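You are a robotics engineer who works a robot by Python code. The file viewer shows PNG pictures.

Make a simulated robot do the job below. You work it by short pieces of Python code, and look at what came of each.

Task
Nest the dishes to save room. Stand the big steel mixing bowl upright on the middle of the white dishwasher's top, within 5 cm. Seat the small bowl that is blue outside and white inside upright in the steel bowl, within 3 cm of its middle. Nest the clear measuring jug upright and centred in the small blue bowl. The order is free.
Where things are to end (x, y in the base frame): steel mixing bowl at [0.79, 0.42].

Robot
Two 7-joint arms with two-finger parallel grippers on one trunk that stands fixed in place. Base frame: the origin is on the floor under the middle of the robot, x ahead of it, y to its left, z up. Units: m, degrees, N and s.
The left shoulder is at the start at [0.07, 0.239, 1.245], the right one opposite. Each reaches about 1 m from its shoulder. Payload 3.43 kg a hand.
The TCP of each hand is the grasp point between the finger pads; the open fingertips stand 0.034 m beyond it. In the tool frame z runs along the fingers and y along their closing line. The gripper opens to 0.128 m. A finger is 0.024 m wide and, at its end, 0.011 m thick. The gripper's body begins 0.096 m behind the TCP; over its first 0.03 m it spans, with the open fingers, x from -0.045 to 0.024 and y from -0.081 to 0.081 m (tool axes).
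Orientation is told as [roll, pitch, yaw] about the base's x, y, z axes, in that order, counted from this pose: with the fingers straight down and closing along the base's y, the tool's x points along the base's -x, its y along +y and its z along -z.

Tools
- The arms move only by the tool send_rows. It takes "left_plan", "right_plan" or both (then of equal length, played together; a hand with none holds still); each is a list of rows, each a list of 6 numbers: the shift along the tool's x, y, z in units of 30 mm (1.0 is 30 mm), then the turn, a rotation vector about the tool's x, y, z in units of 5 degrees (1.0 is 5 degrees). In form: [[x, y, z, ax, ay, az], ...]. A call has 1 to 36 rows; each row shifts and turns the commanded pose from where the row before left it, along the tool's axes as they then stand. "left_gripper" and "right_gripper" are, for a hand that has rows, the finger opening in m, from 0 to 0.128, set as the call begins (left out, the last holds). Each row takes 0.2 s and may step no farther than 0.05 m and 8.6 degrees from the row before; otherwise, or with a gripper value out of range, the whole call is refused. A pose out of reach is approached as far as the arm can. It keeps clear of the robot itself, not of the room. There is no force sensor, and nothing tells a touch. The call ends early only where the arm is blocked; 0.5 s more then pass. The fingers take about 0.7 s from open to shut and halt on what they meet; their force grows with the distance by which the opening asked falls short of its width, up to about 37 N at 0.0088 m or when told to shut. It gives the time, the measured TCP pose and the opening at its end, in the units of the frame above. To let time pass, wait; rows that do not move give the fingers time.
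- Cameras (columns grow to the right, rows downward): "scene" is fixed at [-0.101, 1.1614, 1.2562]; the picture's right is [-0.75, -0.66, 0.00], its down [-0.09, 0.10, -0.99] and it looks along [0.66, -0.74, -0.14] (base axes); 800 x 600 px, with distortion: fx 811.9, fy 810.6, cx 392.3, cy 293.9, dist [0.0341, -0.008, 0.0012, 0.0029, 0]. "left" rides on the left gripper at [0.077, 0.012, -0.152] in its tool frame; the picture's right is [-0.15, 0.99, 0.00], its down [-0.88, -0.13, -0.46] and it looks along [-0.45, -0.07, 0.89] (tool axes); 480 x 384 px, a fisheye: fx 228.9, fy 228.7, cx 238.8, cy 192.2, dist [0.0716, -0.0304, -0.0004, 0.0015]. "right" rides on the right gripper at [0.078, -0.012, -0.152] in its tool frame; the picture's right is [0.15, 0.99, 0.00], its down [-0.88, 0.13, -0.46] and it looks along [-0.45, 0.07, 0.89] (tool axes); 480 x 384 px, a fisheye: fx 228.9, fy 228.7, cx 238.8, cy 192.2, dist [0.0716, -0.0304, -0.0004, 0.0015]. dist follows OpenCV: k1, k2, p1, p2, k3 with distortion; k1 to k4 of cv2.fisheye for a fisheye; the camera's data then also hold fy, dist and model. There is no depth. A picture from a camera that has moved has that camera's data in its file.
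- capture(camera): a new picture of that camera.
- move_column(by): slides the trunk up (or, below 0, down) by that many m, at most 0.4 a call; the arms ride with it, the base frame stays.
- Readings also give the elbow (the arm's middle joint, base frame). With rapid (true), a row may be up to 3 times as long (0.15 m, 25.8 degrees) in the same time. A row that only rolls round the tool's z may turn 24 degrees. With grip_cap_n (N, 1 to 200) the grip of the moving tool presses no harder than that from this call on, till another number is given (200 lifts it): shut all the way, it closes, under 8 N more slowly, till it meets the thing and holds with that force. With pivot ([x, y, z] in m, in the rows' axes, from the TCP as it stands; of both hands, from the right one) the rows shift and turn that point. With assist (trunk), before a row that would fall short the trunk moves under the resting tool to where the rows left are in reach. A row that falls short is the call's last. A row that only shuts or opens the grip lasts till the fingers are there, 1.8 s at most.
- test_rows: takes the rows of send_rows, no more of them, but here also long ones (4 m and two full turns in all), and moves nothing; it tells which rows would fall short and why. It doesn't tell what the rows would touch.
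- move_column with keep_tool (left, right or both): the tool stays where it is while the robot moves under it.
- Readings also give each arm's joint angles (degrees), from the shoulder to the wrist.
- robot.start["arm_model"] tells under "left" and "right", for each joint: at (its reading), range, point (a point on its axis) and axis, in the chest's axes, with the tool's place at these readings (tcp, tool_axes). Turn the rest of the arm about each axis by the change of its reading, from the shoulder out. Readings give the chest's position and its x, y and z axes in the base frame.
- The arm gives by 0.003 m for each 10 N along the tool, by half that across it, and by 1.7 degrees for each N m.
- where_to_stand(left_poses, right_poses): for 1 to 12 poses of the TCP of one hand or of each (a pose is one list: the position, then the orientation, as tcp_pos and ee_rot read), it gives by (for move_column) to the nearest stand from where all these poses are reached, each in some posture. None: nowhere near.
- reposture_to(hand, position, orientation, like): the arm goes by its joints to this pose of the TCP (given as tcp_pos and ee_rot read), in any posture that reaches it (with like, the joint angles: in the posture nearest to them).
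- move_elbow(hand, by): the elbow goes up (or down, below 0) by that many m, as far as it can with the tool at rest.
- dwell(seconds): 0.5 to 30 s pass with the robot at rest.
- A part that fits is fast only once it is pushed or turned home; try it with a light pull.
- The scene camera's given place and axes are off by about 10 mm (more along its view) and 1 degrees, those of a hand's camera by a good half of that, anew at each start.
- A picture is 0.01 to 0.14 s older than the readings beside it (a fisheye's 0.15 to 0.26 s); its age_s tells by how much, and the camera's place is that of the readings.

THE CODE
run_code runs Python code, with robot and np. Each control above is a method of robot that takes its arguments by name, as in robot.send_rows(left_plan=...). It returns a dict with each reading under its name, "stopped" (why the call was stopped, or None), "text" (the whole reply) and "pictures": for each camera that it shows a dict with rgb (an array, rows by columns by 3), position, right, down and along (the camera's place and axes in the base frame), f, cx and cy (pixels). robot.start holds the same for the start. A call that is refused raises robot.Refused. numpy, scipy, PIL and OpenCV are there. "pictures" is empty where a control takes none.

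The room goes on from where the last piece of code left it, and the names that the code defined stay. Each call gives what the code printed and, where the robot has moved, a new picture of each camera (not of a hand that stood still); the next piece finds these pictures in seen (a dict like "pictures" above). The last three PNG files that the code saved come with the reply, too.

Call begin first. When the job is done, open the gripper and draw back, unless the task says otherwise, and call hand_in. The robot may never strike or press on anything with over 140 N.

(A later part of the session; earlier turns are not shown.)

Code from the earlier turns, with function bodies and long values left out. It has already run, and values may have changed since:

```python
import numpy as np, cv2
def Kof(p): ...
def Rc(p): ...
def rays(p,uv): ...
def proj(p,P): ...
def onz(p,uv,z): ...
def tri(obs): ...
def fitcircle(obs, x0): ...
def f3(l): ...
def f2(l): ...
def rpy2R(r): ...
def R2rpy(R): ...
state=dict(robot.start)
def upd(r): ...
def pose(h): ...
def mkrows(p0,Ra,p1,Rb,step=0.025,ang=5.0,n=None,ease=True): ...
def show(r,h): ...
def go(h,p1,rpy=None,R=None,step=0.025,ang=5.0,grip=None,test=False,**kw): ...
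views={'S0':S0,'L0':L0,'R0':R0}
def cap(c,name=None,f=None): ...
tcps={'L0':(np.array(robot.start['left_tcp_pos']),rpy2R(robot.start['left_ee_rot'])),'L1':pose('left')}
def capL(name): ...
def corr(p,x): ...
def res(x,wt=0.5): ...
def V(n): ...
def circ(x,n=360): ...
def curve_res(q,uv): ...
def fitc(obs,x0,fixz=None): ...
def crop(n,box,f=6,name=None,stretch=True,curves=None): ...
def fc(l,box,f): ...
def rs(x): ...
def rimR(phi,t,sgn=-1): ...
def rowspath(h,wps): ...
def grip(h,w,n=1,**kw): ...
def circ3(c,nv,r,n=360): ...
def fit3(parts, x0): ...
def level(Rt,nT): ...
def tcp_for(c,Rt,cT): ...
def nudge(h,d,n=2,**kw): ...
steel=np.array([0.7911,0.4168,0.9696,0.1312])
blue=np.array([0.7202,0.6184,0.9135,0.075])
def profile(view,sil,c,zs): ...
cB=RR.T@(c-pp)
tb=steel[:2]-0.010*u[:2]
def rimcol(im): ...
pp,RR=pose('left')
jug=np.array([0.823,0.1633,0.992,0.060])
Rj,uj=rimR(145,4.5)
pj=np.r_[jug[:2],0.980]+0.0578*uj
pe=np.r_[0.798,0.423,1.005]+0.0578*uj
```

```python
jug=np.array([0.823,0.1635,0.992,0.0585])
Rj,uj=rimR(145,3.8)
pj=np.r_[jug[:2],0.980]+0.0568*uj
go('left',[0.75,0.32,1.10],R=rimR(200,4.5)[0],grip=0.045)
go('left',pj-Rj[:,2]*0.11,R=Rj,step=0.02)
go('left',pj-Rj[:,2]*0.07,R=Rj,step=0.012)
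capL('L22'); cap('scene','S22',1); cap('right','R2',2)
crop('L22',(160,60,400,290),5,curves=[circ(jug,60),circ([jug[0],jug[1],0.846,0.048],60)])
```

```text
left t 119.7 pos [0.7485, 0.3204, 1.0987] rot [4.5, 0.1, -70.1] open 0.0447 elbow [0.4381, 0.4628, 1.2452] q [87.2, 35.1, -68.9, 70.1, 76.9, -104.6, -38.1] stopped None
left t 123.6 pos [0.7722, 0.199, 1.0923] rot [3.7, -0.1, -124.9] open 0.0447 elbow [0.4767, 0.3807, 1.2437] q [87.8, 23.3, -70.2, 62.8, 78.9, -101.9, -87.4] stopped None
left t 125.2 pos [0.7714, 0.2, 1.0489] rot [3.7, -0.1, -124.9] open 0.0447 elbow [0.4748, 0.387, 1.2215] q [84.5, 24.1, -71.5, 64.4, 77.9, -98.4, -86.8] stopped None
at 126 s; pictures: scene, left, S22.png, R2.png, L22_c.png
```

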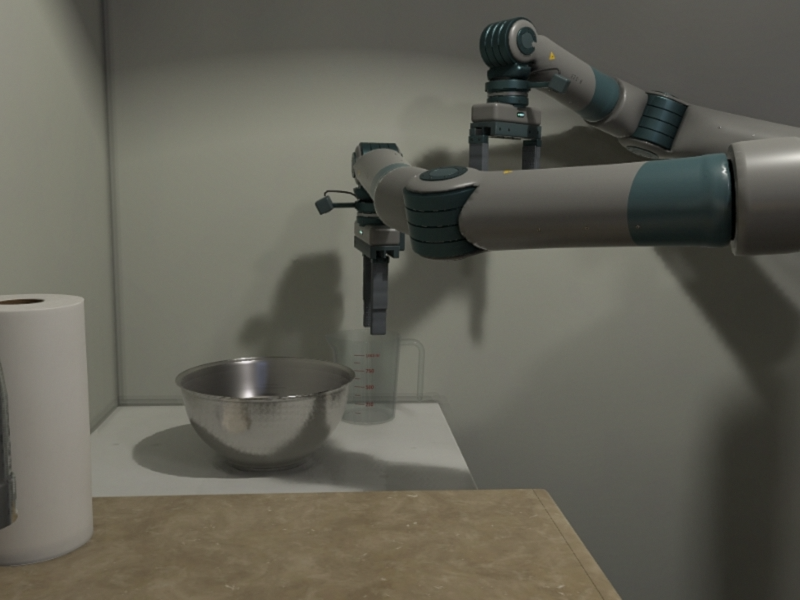

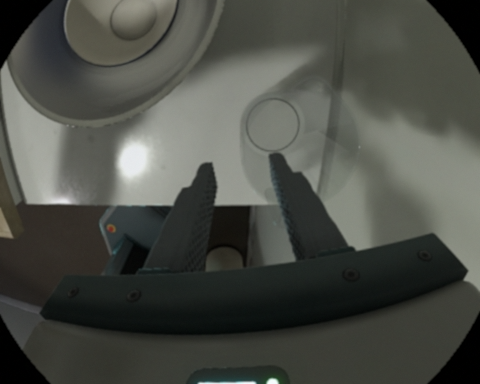

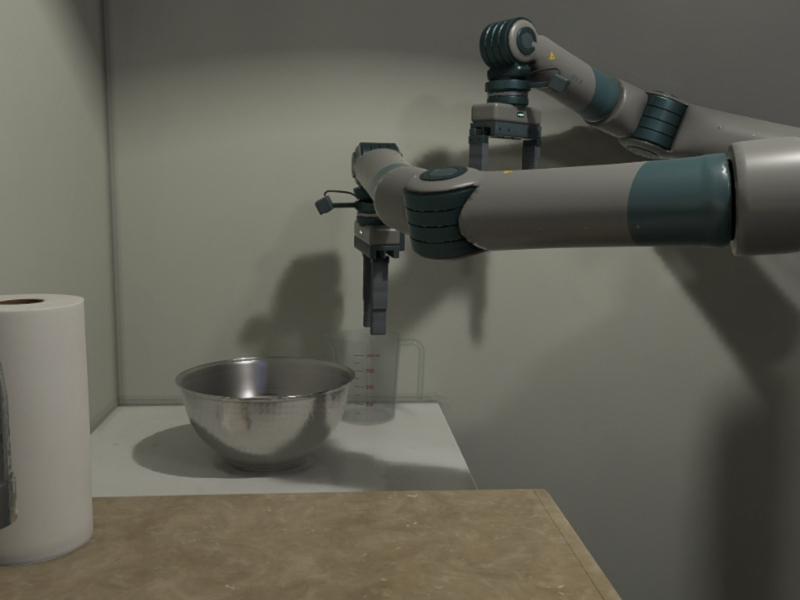

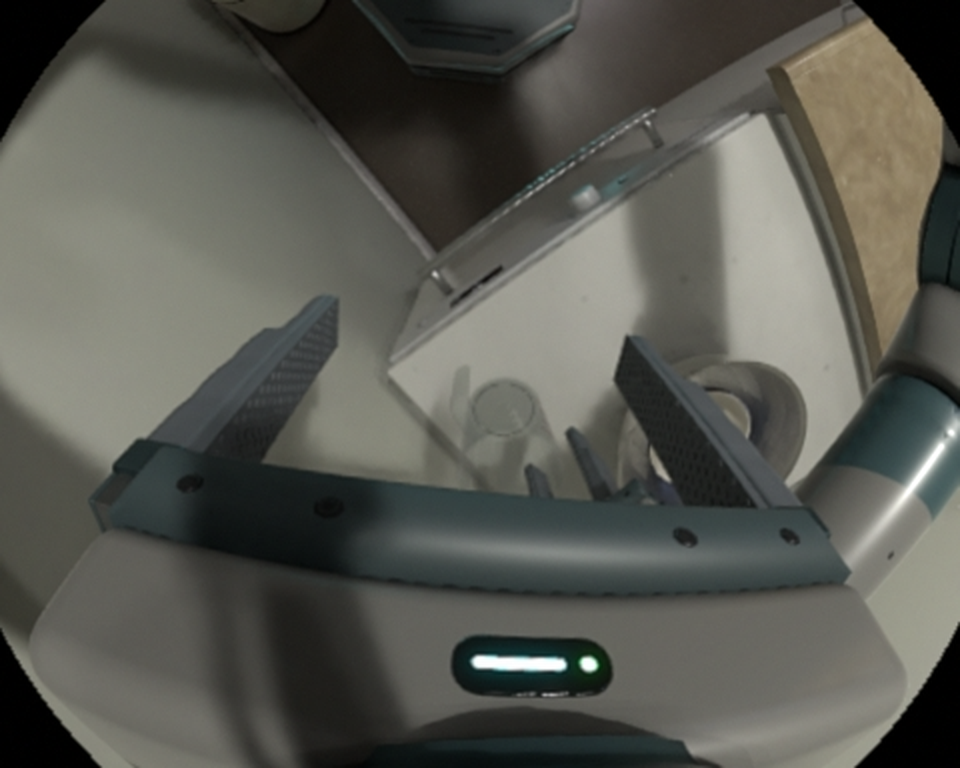

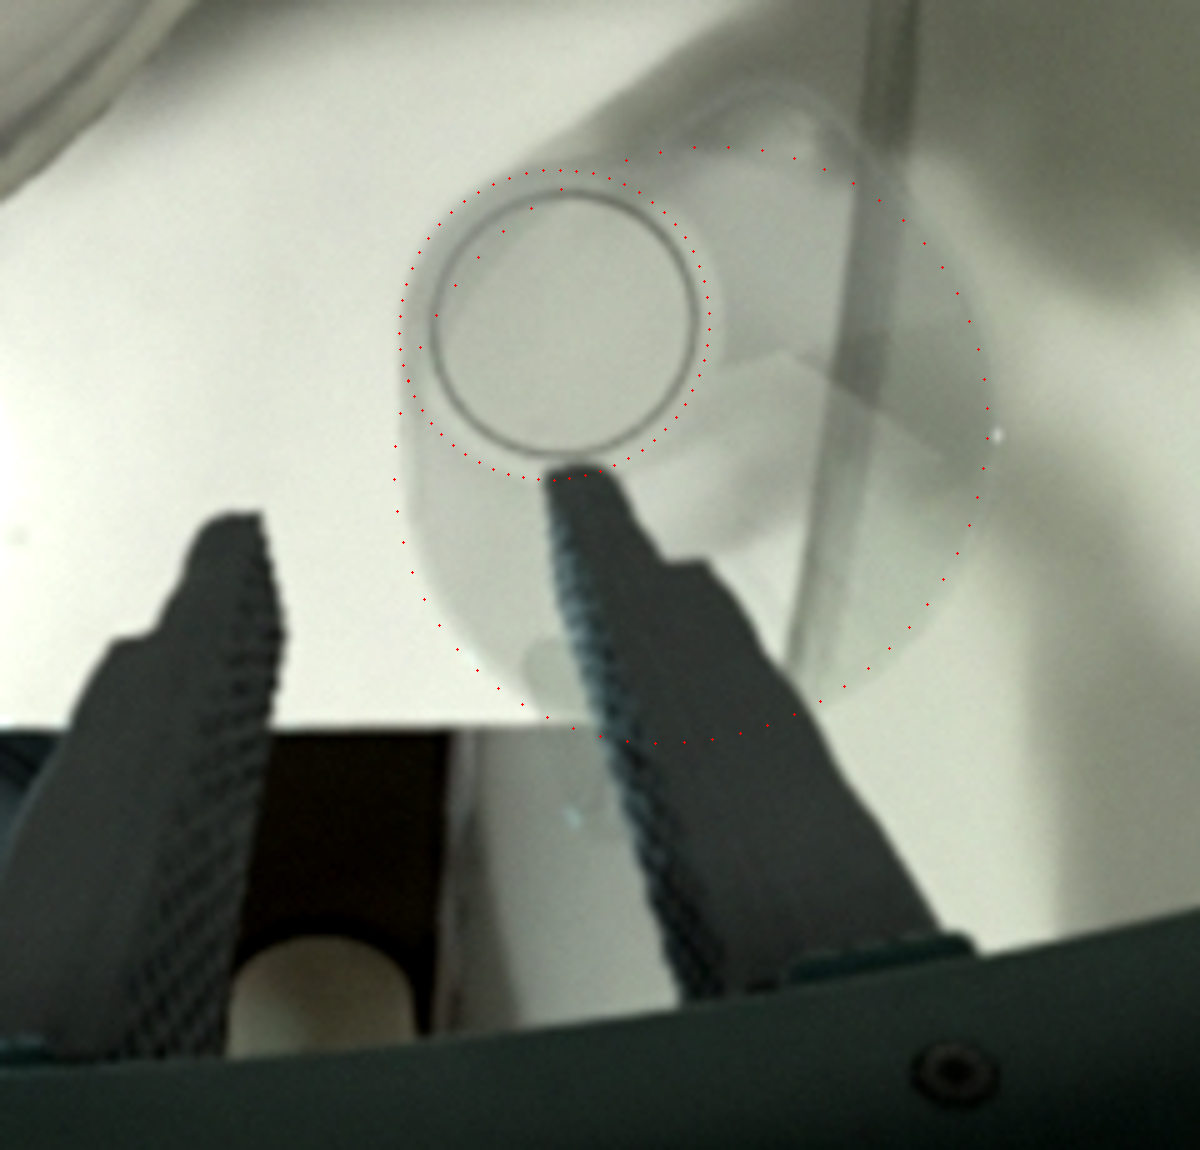

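```python
jug[:2]-=0.0022*uj[:2]
pj=np.r_[jug[:2],0.980]+0.0568*uj
go('left',pj-Rj[:,2]*0.03,R=Rj,step=0.01)
go('left',pj,R=Rj,step=0.008)
capL('L23'); cap('scene','S23',1)
crop('L23',(160,40,440,290),5,curves=[circ(jug,60),circ([jug[0],jug[1],0.846,0.048],60)])
crop('S23',(300,280,450,440),7,curves=[circ(jug,60),circ([jug[0],jug[1],0.846,0.048],60)])
```

```text
left t 127.4 pos [0.7766, 0.1967, 1.0095] rot [3.8, 0.2, -125.4] open 0.0447 elbow [0.4704, 0.38, 1.2061] q [81.6, 23.2, -72.1, 62.9, 75.7, -95.3, -88.0] stopped None
left t 129.0 pos [0.7781, 0.1948, 0.979] rot [3.7, 0.2, -124.8] open 0.0447 elbow [0.4711, 0.3766, 1.187] q [79.5, 22.7, -72.4, 61.8, 74.4, -93.1, -88.2] stopped None
at 130 s; pictures: scene, left, S23.png, L23_c.png, S23_c.png
```

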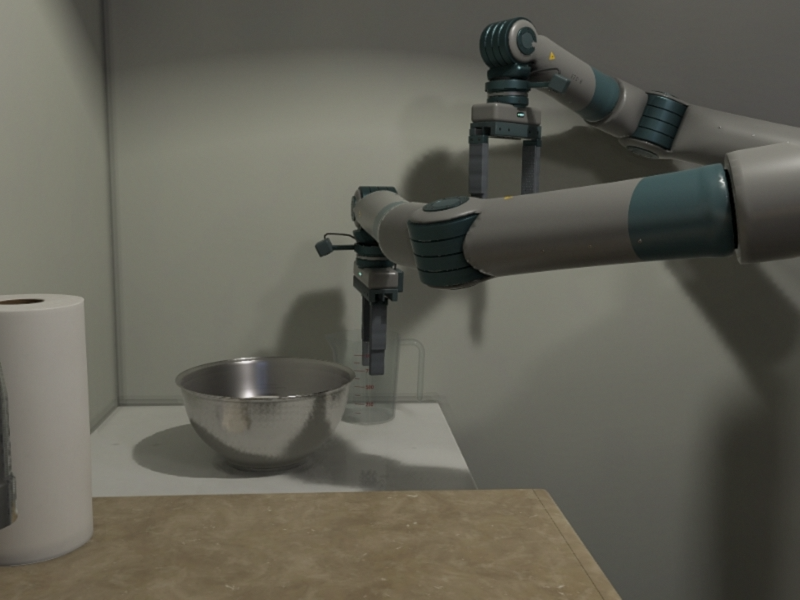

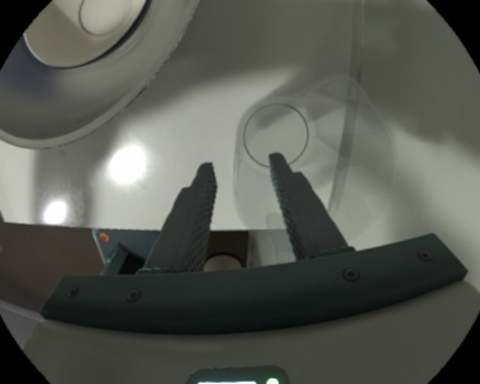

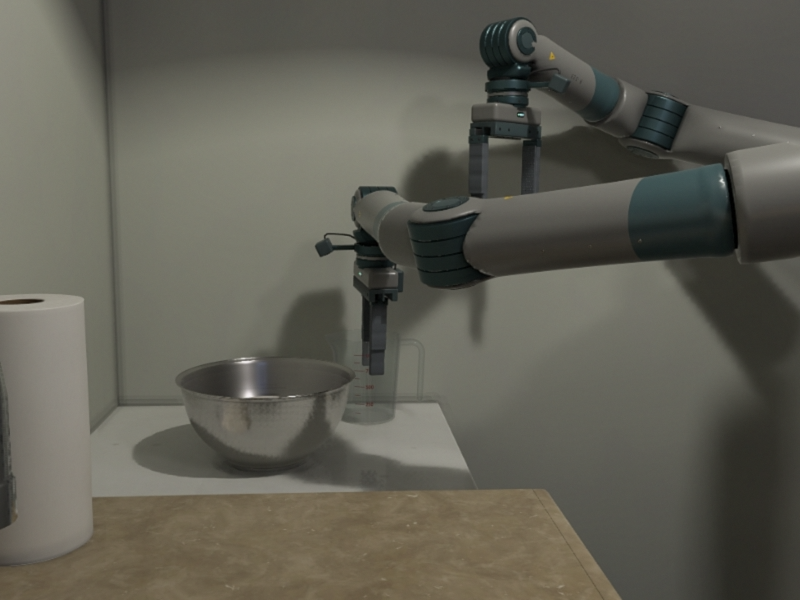

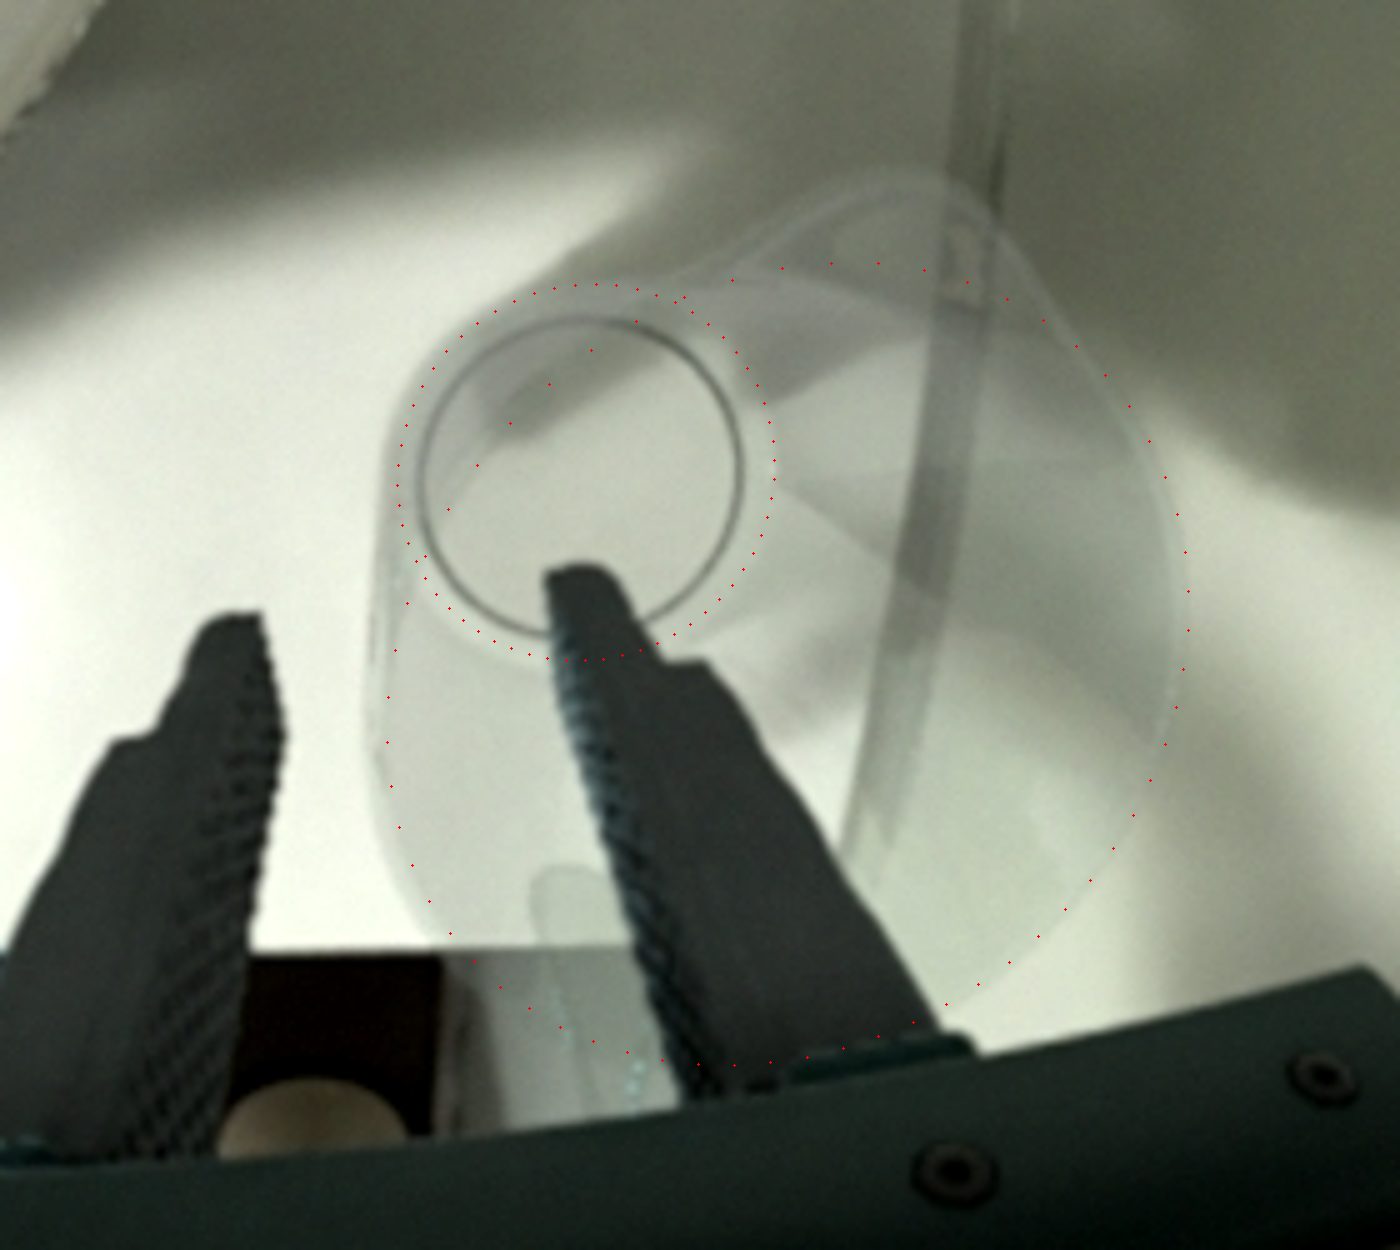

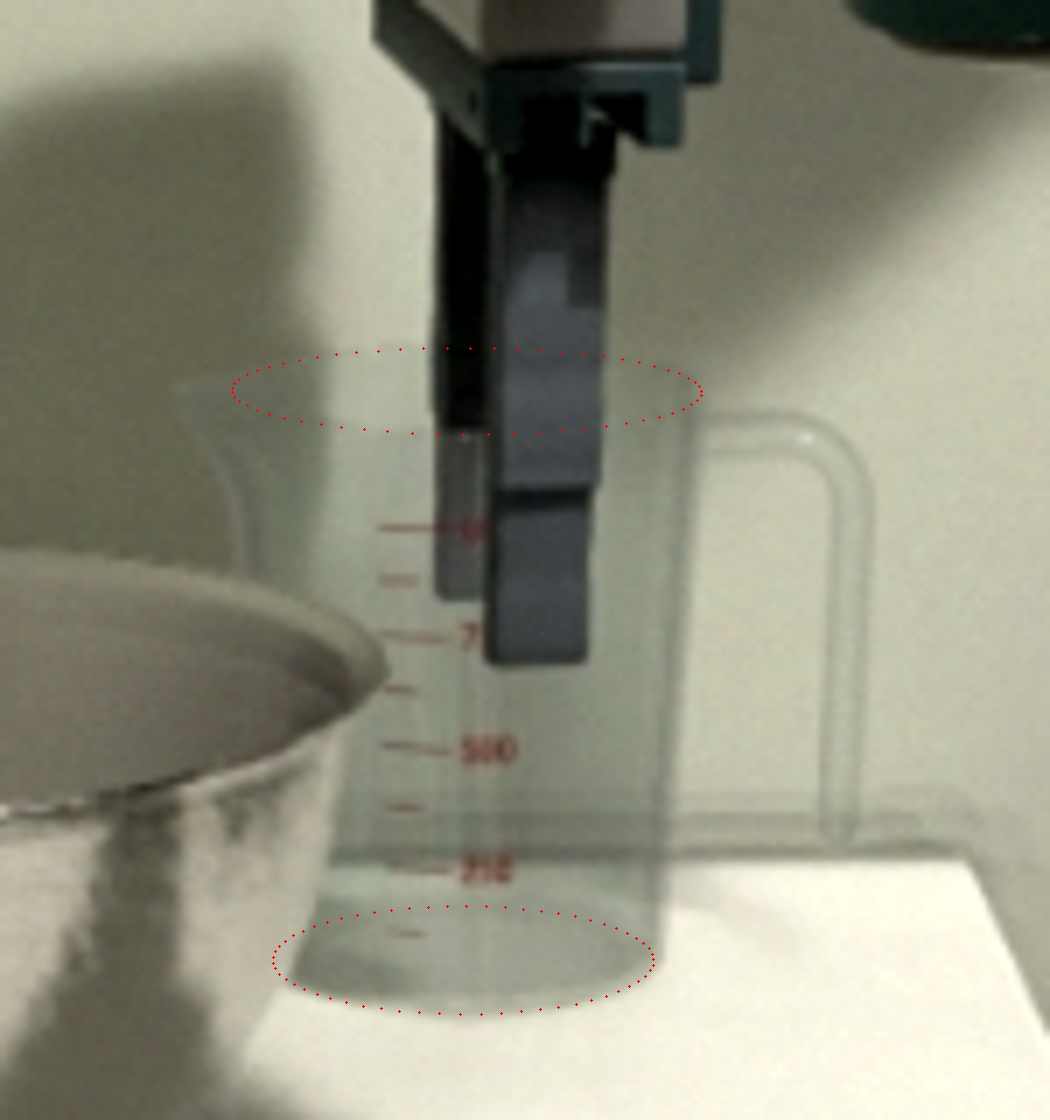

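```python
nudge('left',0.0035*uj,2)
grip('left',0.014); grip('left',0.0,grip_cap_n=20); upd(robot.dwell(seconds=0.5))
capL('L24'); cap('scene','S24',1); pgrip=pose('left'); print(state['left_opening'])
go('left',pose('left')[0]+[0,0,0.03],step=0.006)
capL('L25'); cap('scene','S25',1); print(state['left_opening'])
crop('L24',(160,40,440,290),5,curves=[circ(jug,60),circ([jug[0],jug[1],0.846,0.048],60)])
j2=jug+[0,0,0.03,0]
crop('L25',(160,40,440,290),5,curves=[circ(j2,60),circ([jug[0],jug[1],0.876,0.048],60)])
crop('S25',(300,280,450,440),7,curves=[circ(j2,60),circ([jug[0],jug[1],0.876,0.048],60)])
```

```text
left t 130.3 pos [0.7762, 0.1955, 0.9806] rot [3.8, 0.2, -124.8] open 0.0447 elbow [0.4719, 0.375, 1.1866] q [79.3, 23.3, -72.3, 62.8, 74.5, -93.2, -87.8] stopped None
left t 131.5 pos [0.775, 0.1951, 0.98] rot [3.7, 0.0, -124.9] open 0.0143 elbow [0.4694, 0.3776, 1.1845] q [79.3, 23.2, -72.3, 62.7, 74.6, -93.3, -87.9] stopped None
left t 132.7 pos [0.7749, 0.1953, 0.9799] rot [3.7, 0.1, -124.9] open 0.0029 elbow [0.4694, 0.3776, 1.1845] q [79.3, 23.2, -72.3, 62.8, 74.5, -93.4, -87.8] stopped None
0.0029
left t 135.7 pos [0.7764, 0.1972, 1.0085] rot [3.9, -0.1, -124.9] open 0.0029 elbow [0.472, 0.3814, 1.203] q [81.7, 23.6, -72.5, 63.4, 76.4, -94.8, -87.4] stopped None
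0.0029
at 136 s; pictures: scene, left, L24_c.png, L25_c.png, S25_c.png
```

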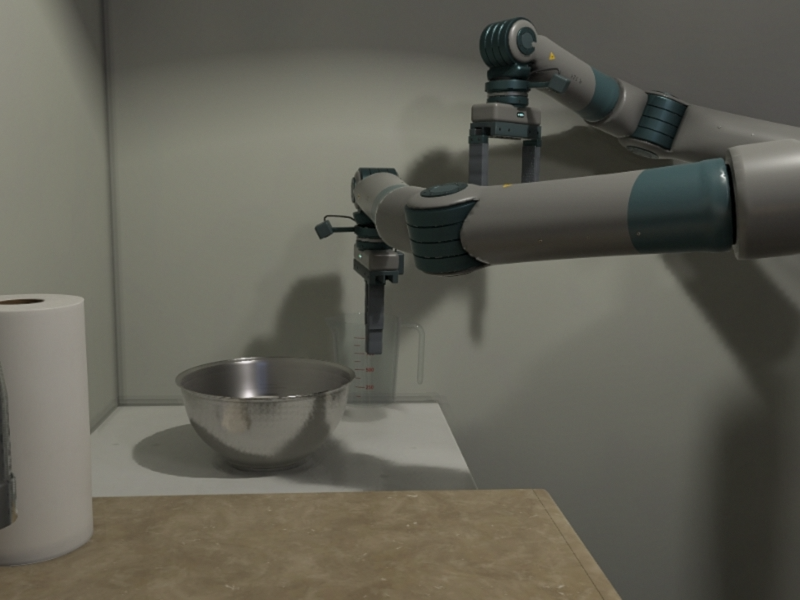

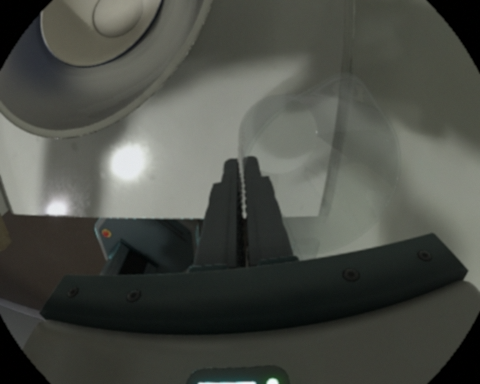

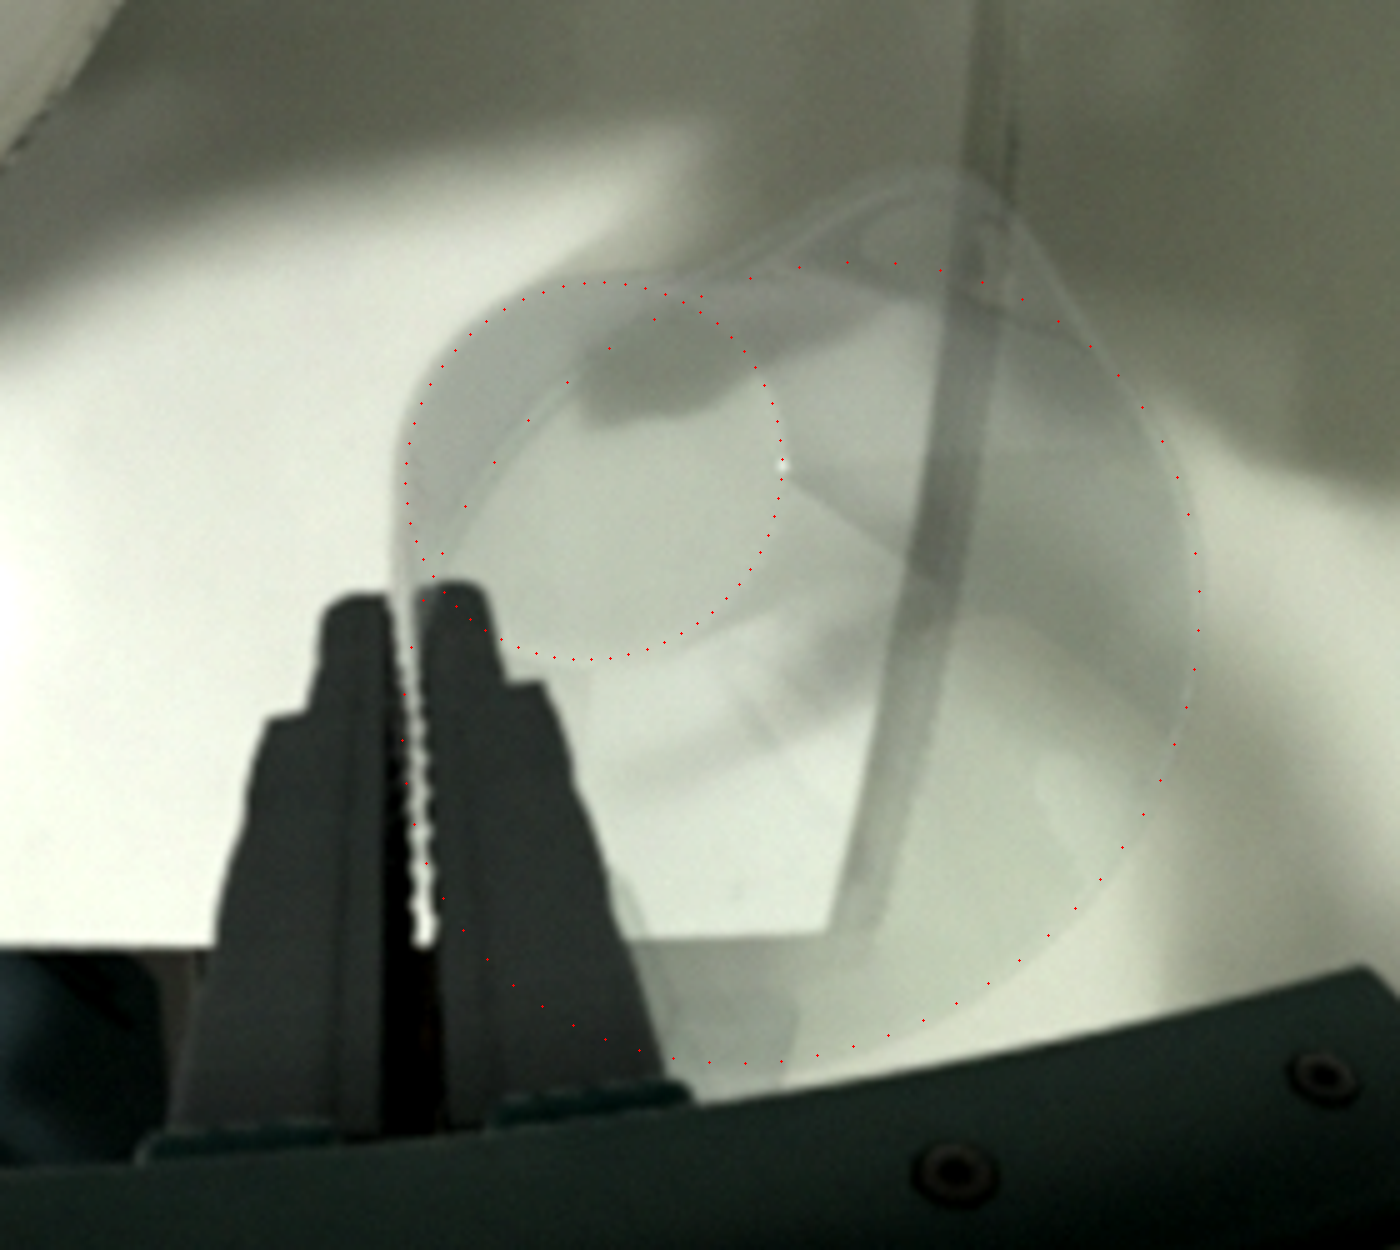

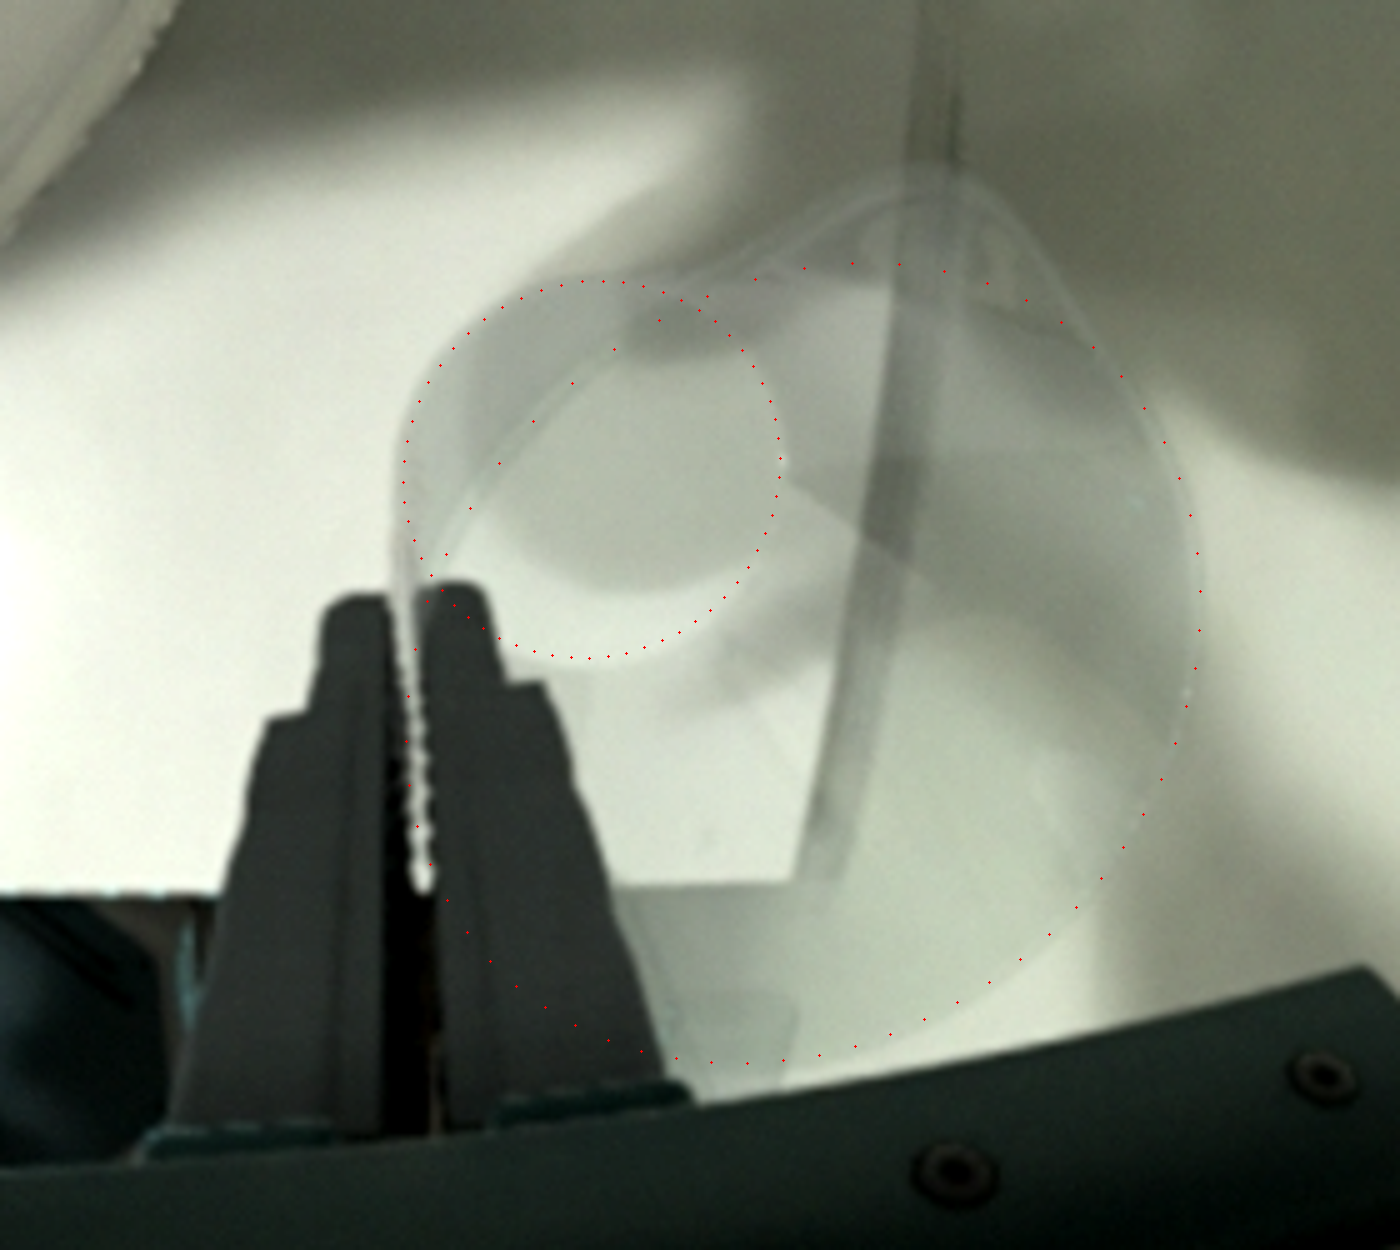

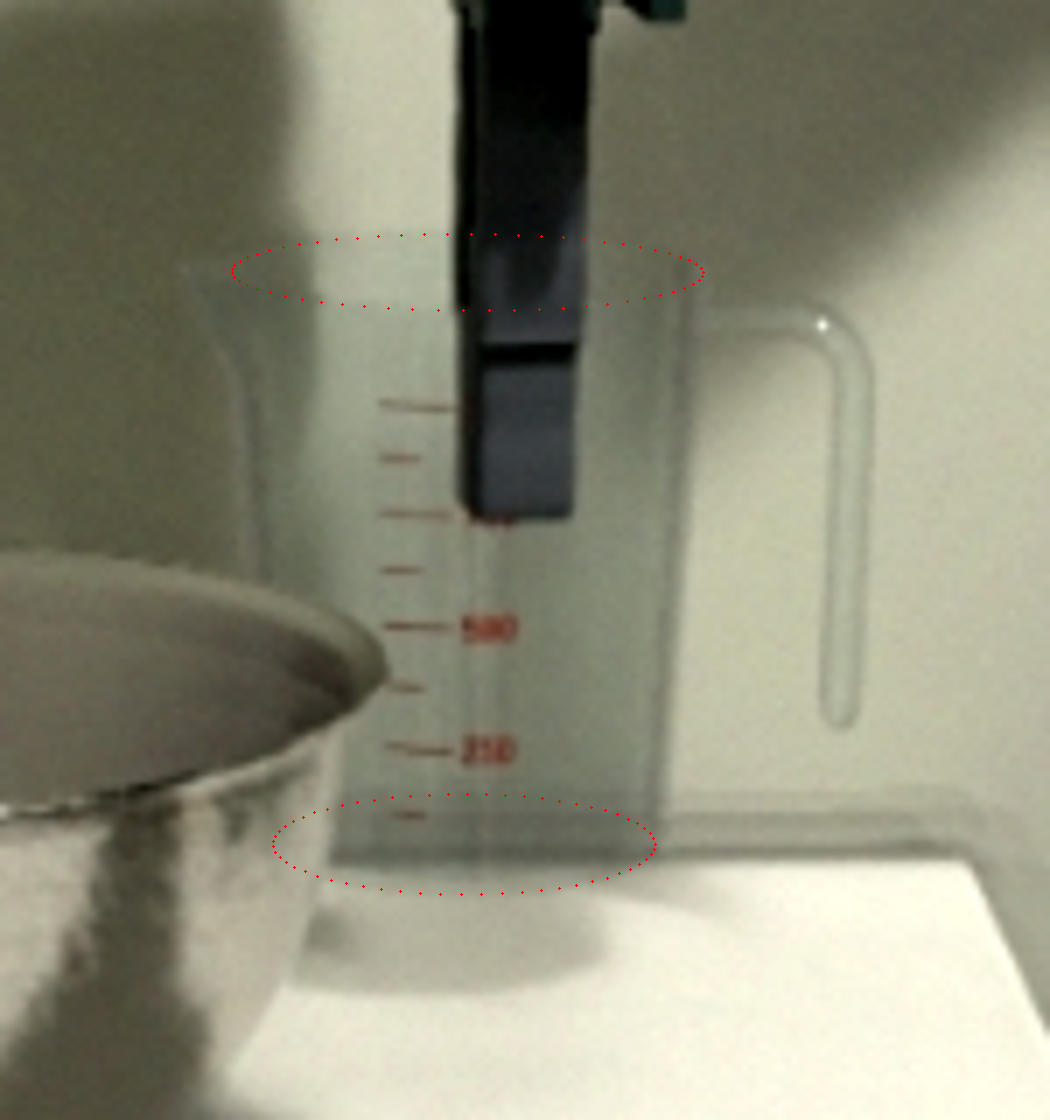

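```python
pp,RR=tcps['L24']
top=np.r_[jug[:2],0.992]; base=np.r_[jug[:2]+0.001*uj[:2],0.846]
topT=RR.T@(top-pp); baseT=RR.T@(base-pp); nJ=(topT-baseT)/np.linalg.norm(topT-baseT)
Rjl=level(RR,nJ); print(topT,baseT,R2rpy(Rjl))
bc=np.array([0.7965,0.4212])
go('left',tcp_for([base[0]-0.005,base[1]+0.005,1.005],Rjl,baseT),R=Rjl,step=0.015)
go('left',tcp_for([bc[0],bc[1],1.005],Rjl,baseT),R=Rjl,step=0.015)
go('left',tcp_for([bc[0],bc[1],0.935],Rjl,baseT),R=Rjl,step=0.012)
capL('L26'); cap('scene','S26',1); print(state['left_opening'])
def jugcurves():
    pp,RR=pose('left'); n=RR@nJ
    print('base',(pp+RR@baseT).round(4),'axis',n.round(4))
    return [circ3(pp+RR@topT,n,0.0585,60),circ3(pp+RR@baseT,n,0.049,60)]
bl=[bc[0],bc[1],0.917,0.075]
crop('L26',(120,0,480,288),4,curves=jugcurves()+[circ(bl,90),circ(steel,90)])
crop('S26',(160,240,400,480),5,curves=jugcurves()+[circ(steel,90)])
```

```text
[ 0.00156348  0.06030343 -0.00822291] [0.00131041 0.04988382 0.13740802] [ 4.09243070e+00  9.93127393e-02 -1.24899317e+02]
left t 139.0 pos [0.768, 0.1989, 1.1397] rot [3.9, -0.1, -124.9] open 0.0029 elbow [0.4734, 0.3767, 1.2707] q [91.0, 22.8, -68.5, 62.1, 79.9, -105.5, -87.2] stopped None
left t 143.3 pos [0.7457, 0.4521, 1.1397] rot [4.0, 0.2, -124.9] open 0.0029 elbow [0.4053, 0.5081, 1.2715] q [91.9, 42.2, -68.6, 58.0, 79.8, -105.7, -110.6] stopped None
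left t 145.3 pos [0.7475, 0.4547, 1.0675] rot [4.3, 0.1, -124.9] open 0.0029 elbow [0.3996, 0.5169, 1.2353] q [85.6, 44.0, -69.6, 60.6, 79.7, -99.1, -110.0] stopped None
0.0029
base [0.7976 0.4215 0.9341] axis [-0.003   0.0021  1.    ]
base [0.7976 0.4215 0.9341] axis [-0.003   0.0021  1.    ]
at 146 s; pictures: scene, left, S26.png, L26_c.png, S26_c.png
```

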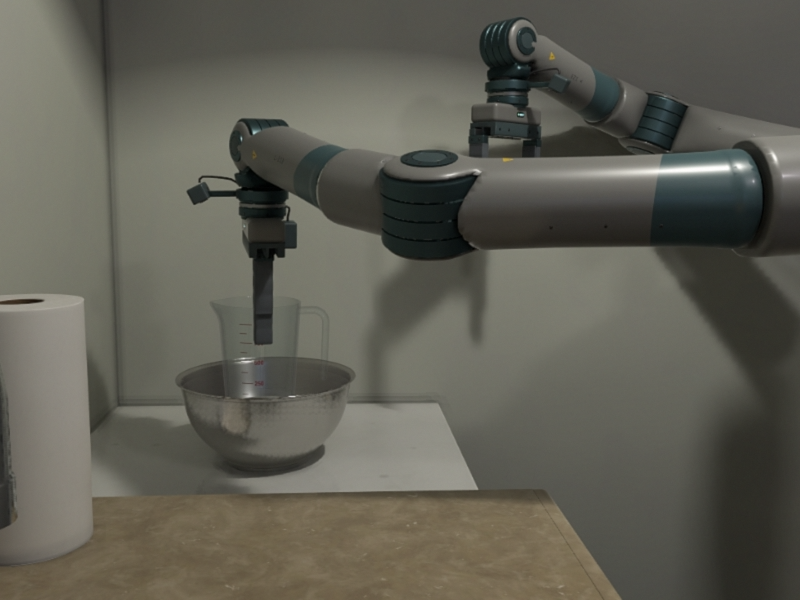

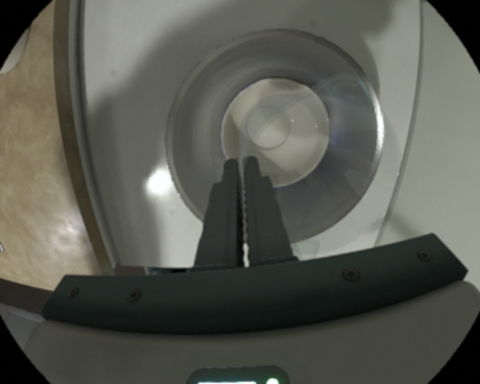

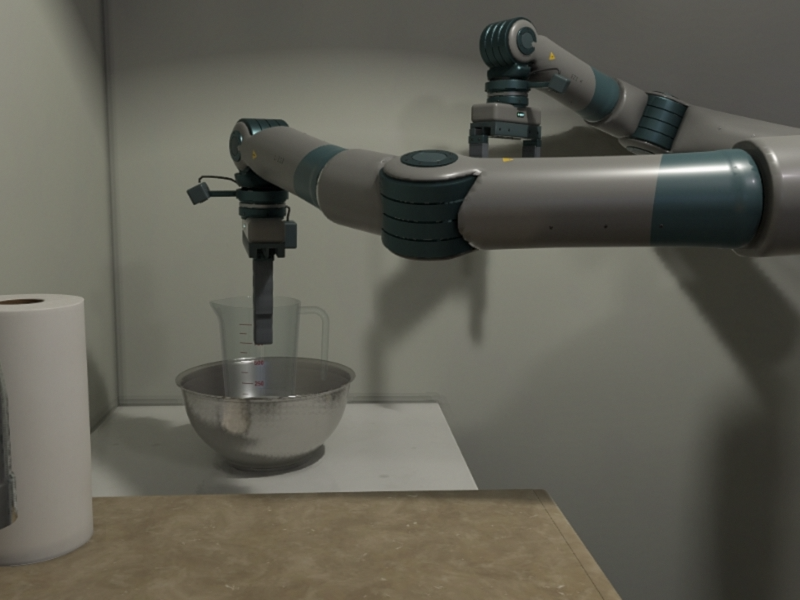

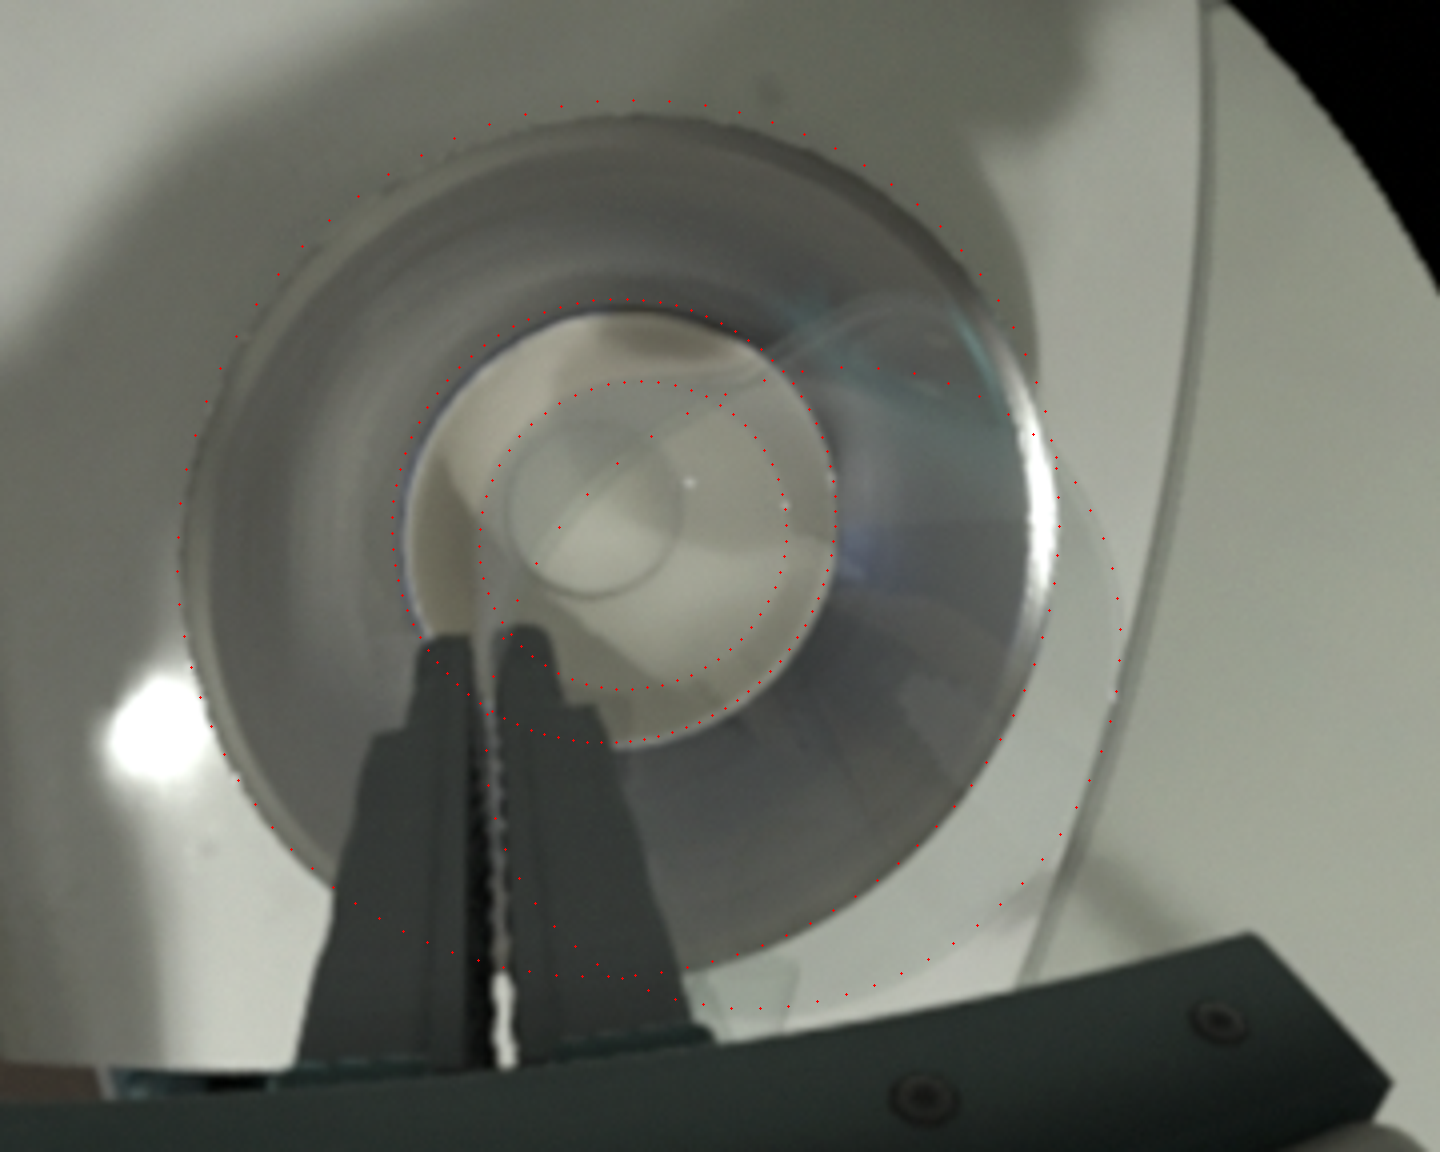

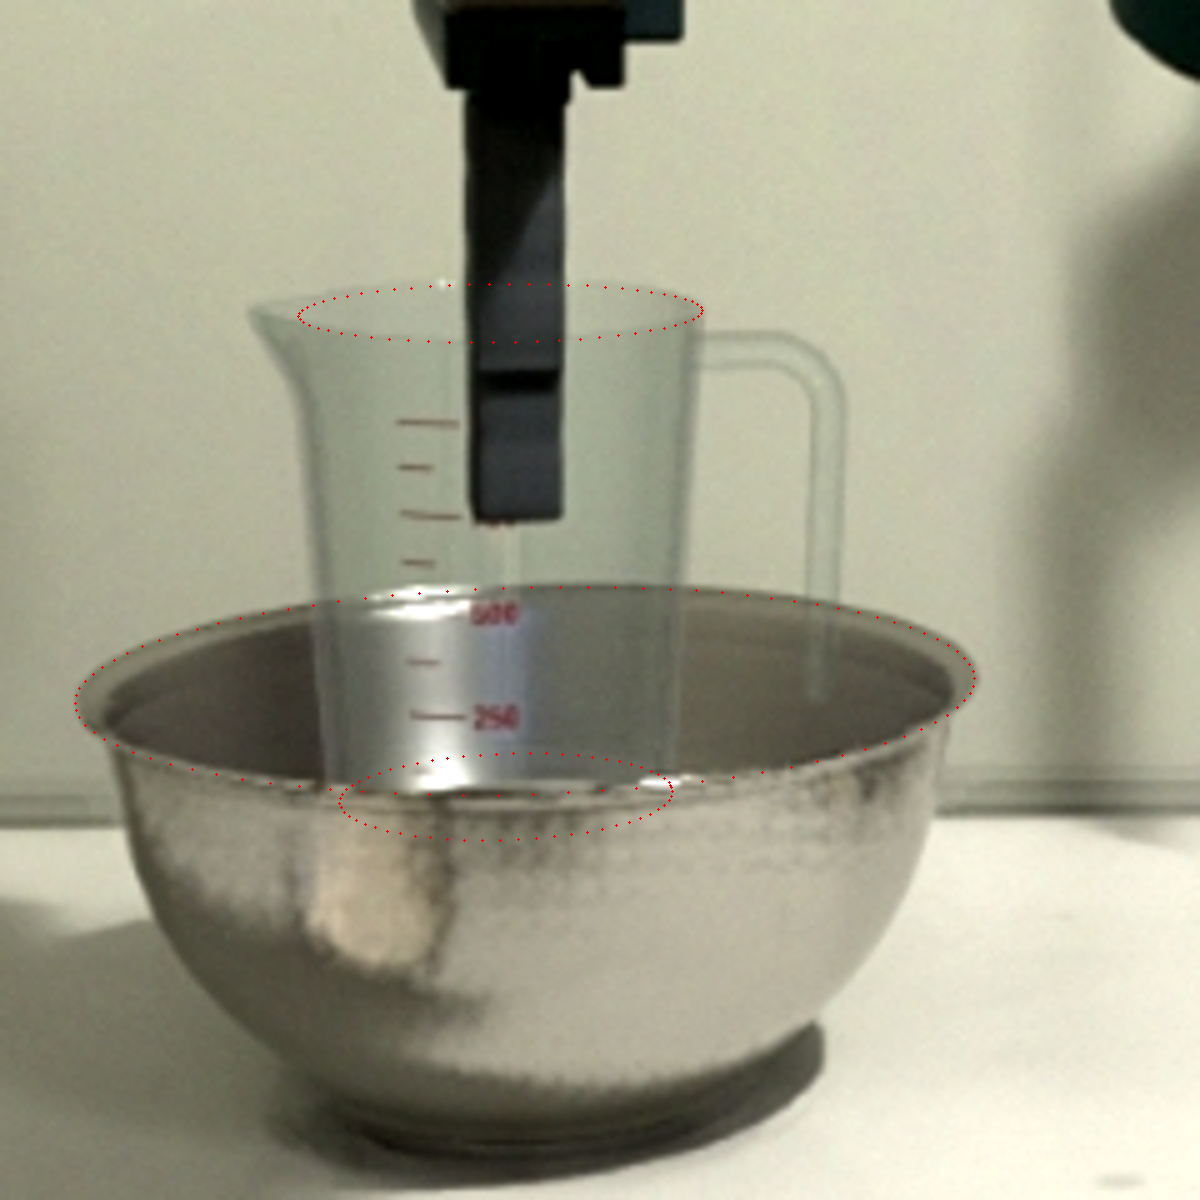

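```python
cb,nb=fit3([('L26',fc([[402,530],[625,308],[839,520],[625,750],[460,378],[785,372],[775,680]],(120,0),4),0.075,0),
            ('L26',fc([[510,510],[683,510],[590,598],[598,422]],(120,0),4),0.0342,-0.0575)],[0.797,0.421,0.917,0,0])
bc=np.array([0.7965,0.420])
go('left',tcp_for([bc[0],bc[1],0.890],Rjl,baseT),R=Rjl,step=0.007)
capL('L27'); cap('scene','S27',1); print(state['left_opening'])
bl=[bc[0],bc[1],0.917,0.075]
crop('L27',(190,40,370,230),7,curves=jugcurves()+[circ(bl,90),circ([bc[0],bc[1],0.8595,0.0342],40)])
crop('S27',(160,240,400,480),5,curves=jugcurves()+[circ(steel,90)])
```

```text
centre [0.797  0.4179 0.9165] normal [0.0103 0.0234 0.9997] tilt 1.5 res [ 0.4  0.5  0.6 -0.4 -0.6 -0.4  0.   0.2 -0.1 -0.2 -0.4]
left t 148.0 pos [0.7444, 0.4529, 1.0246] rot [4.3, 0.1, -124.9] open 0.0029 elbow [0.3942, 0.5166, 1.2118] q [81.5, 44.6, -69.4, 62.0, 78.8, -95.6, -109.4] stopped None
0.0029
base [0.7945 0.4199 0.8911] axis [-0.003   0.0021  1.    ]
base [0.7945 0.4199 0.8911] axis [-0.003   0.0021  1.    ]
at 149 s; pictures: scene, left, S27.png, L27_c.png, S27_c.png
```

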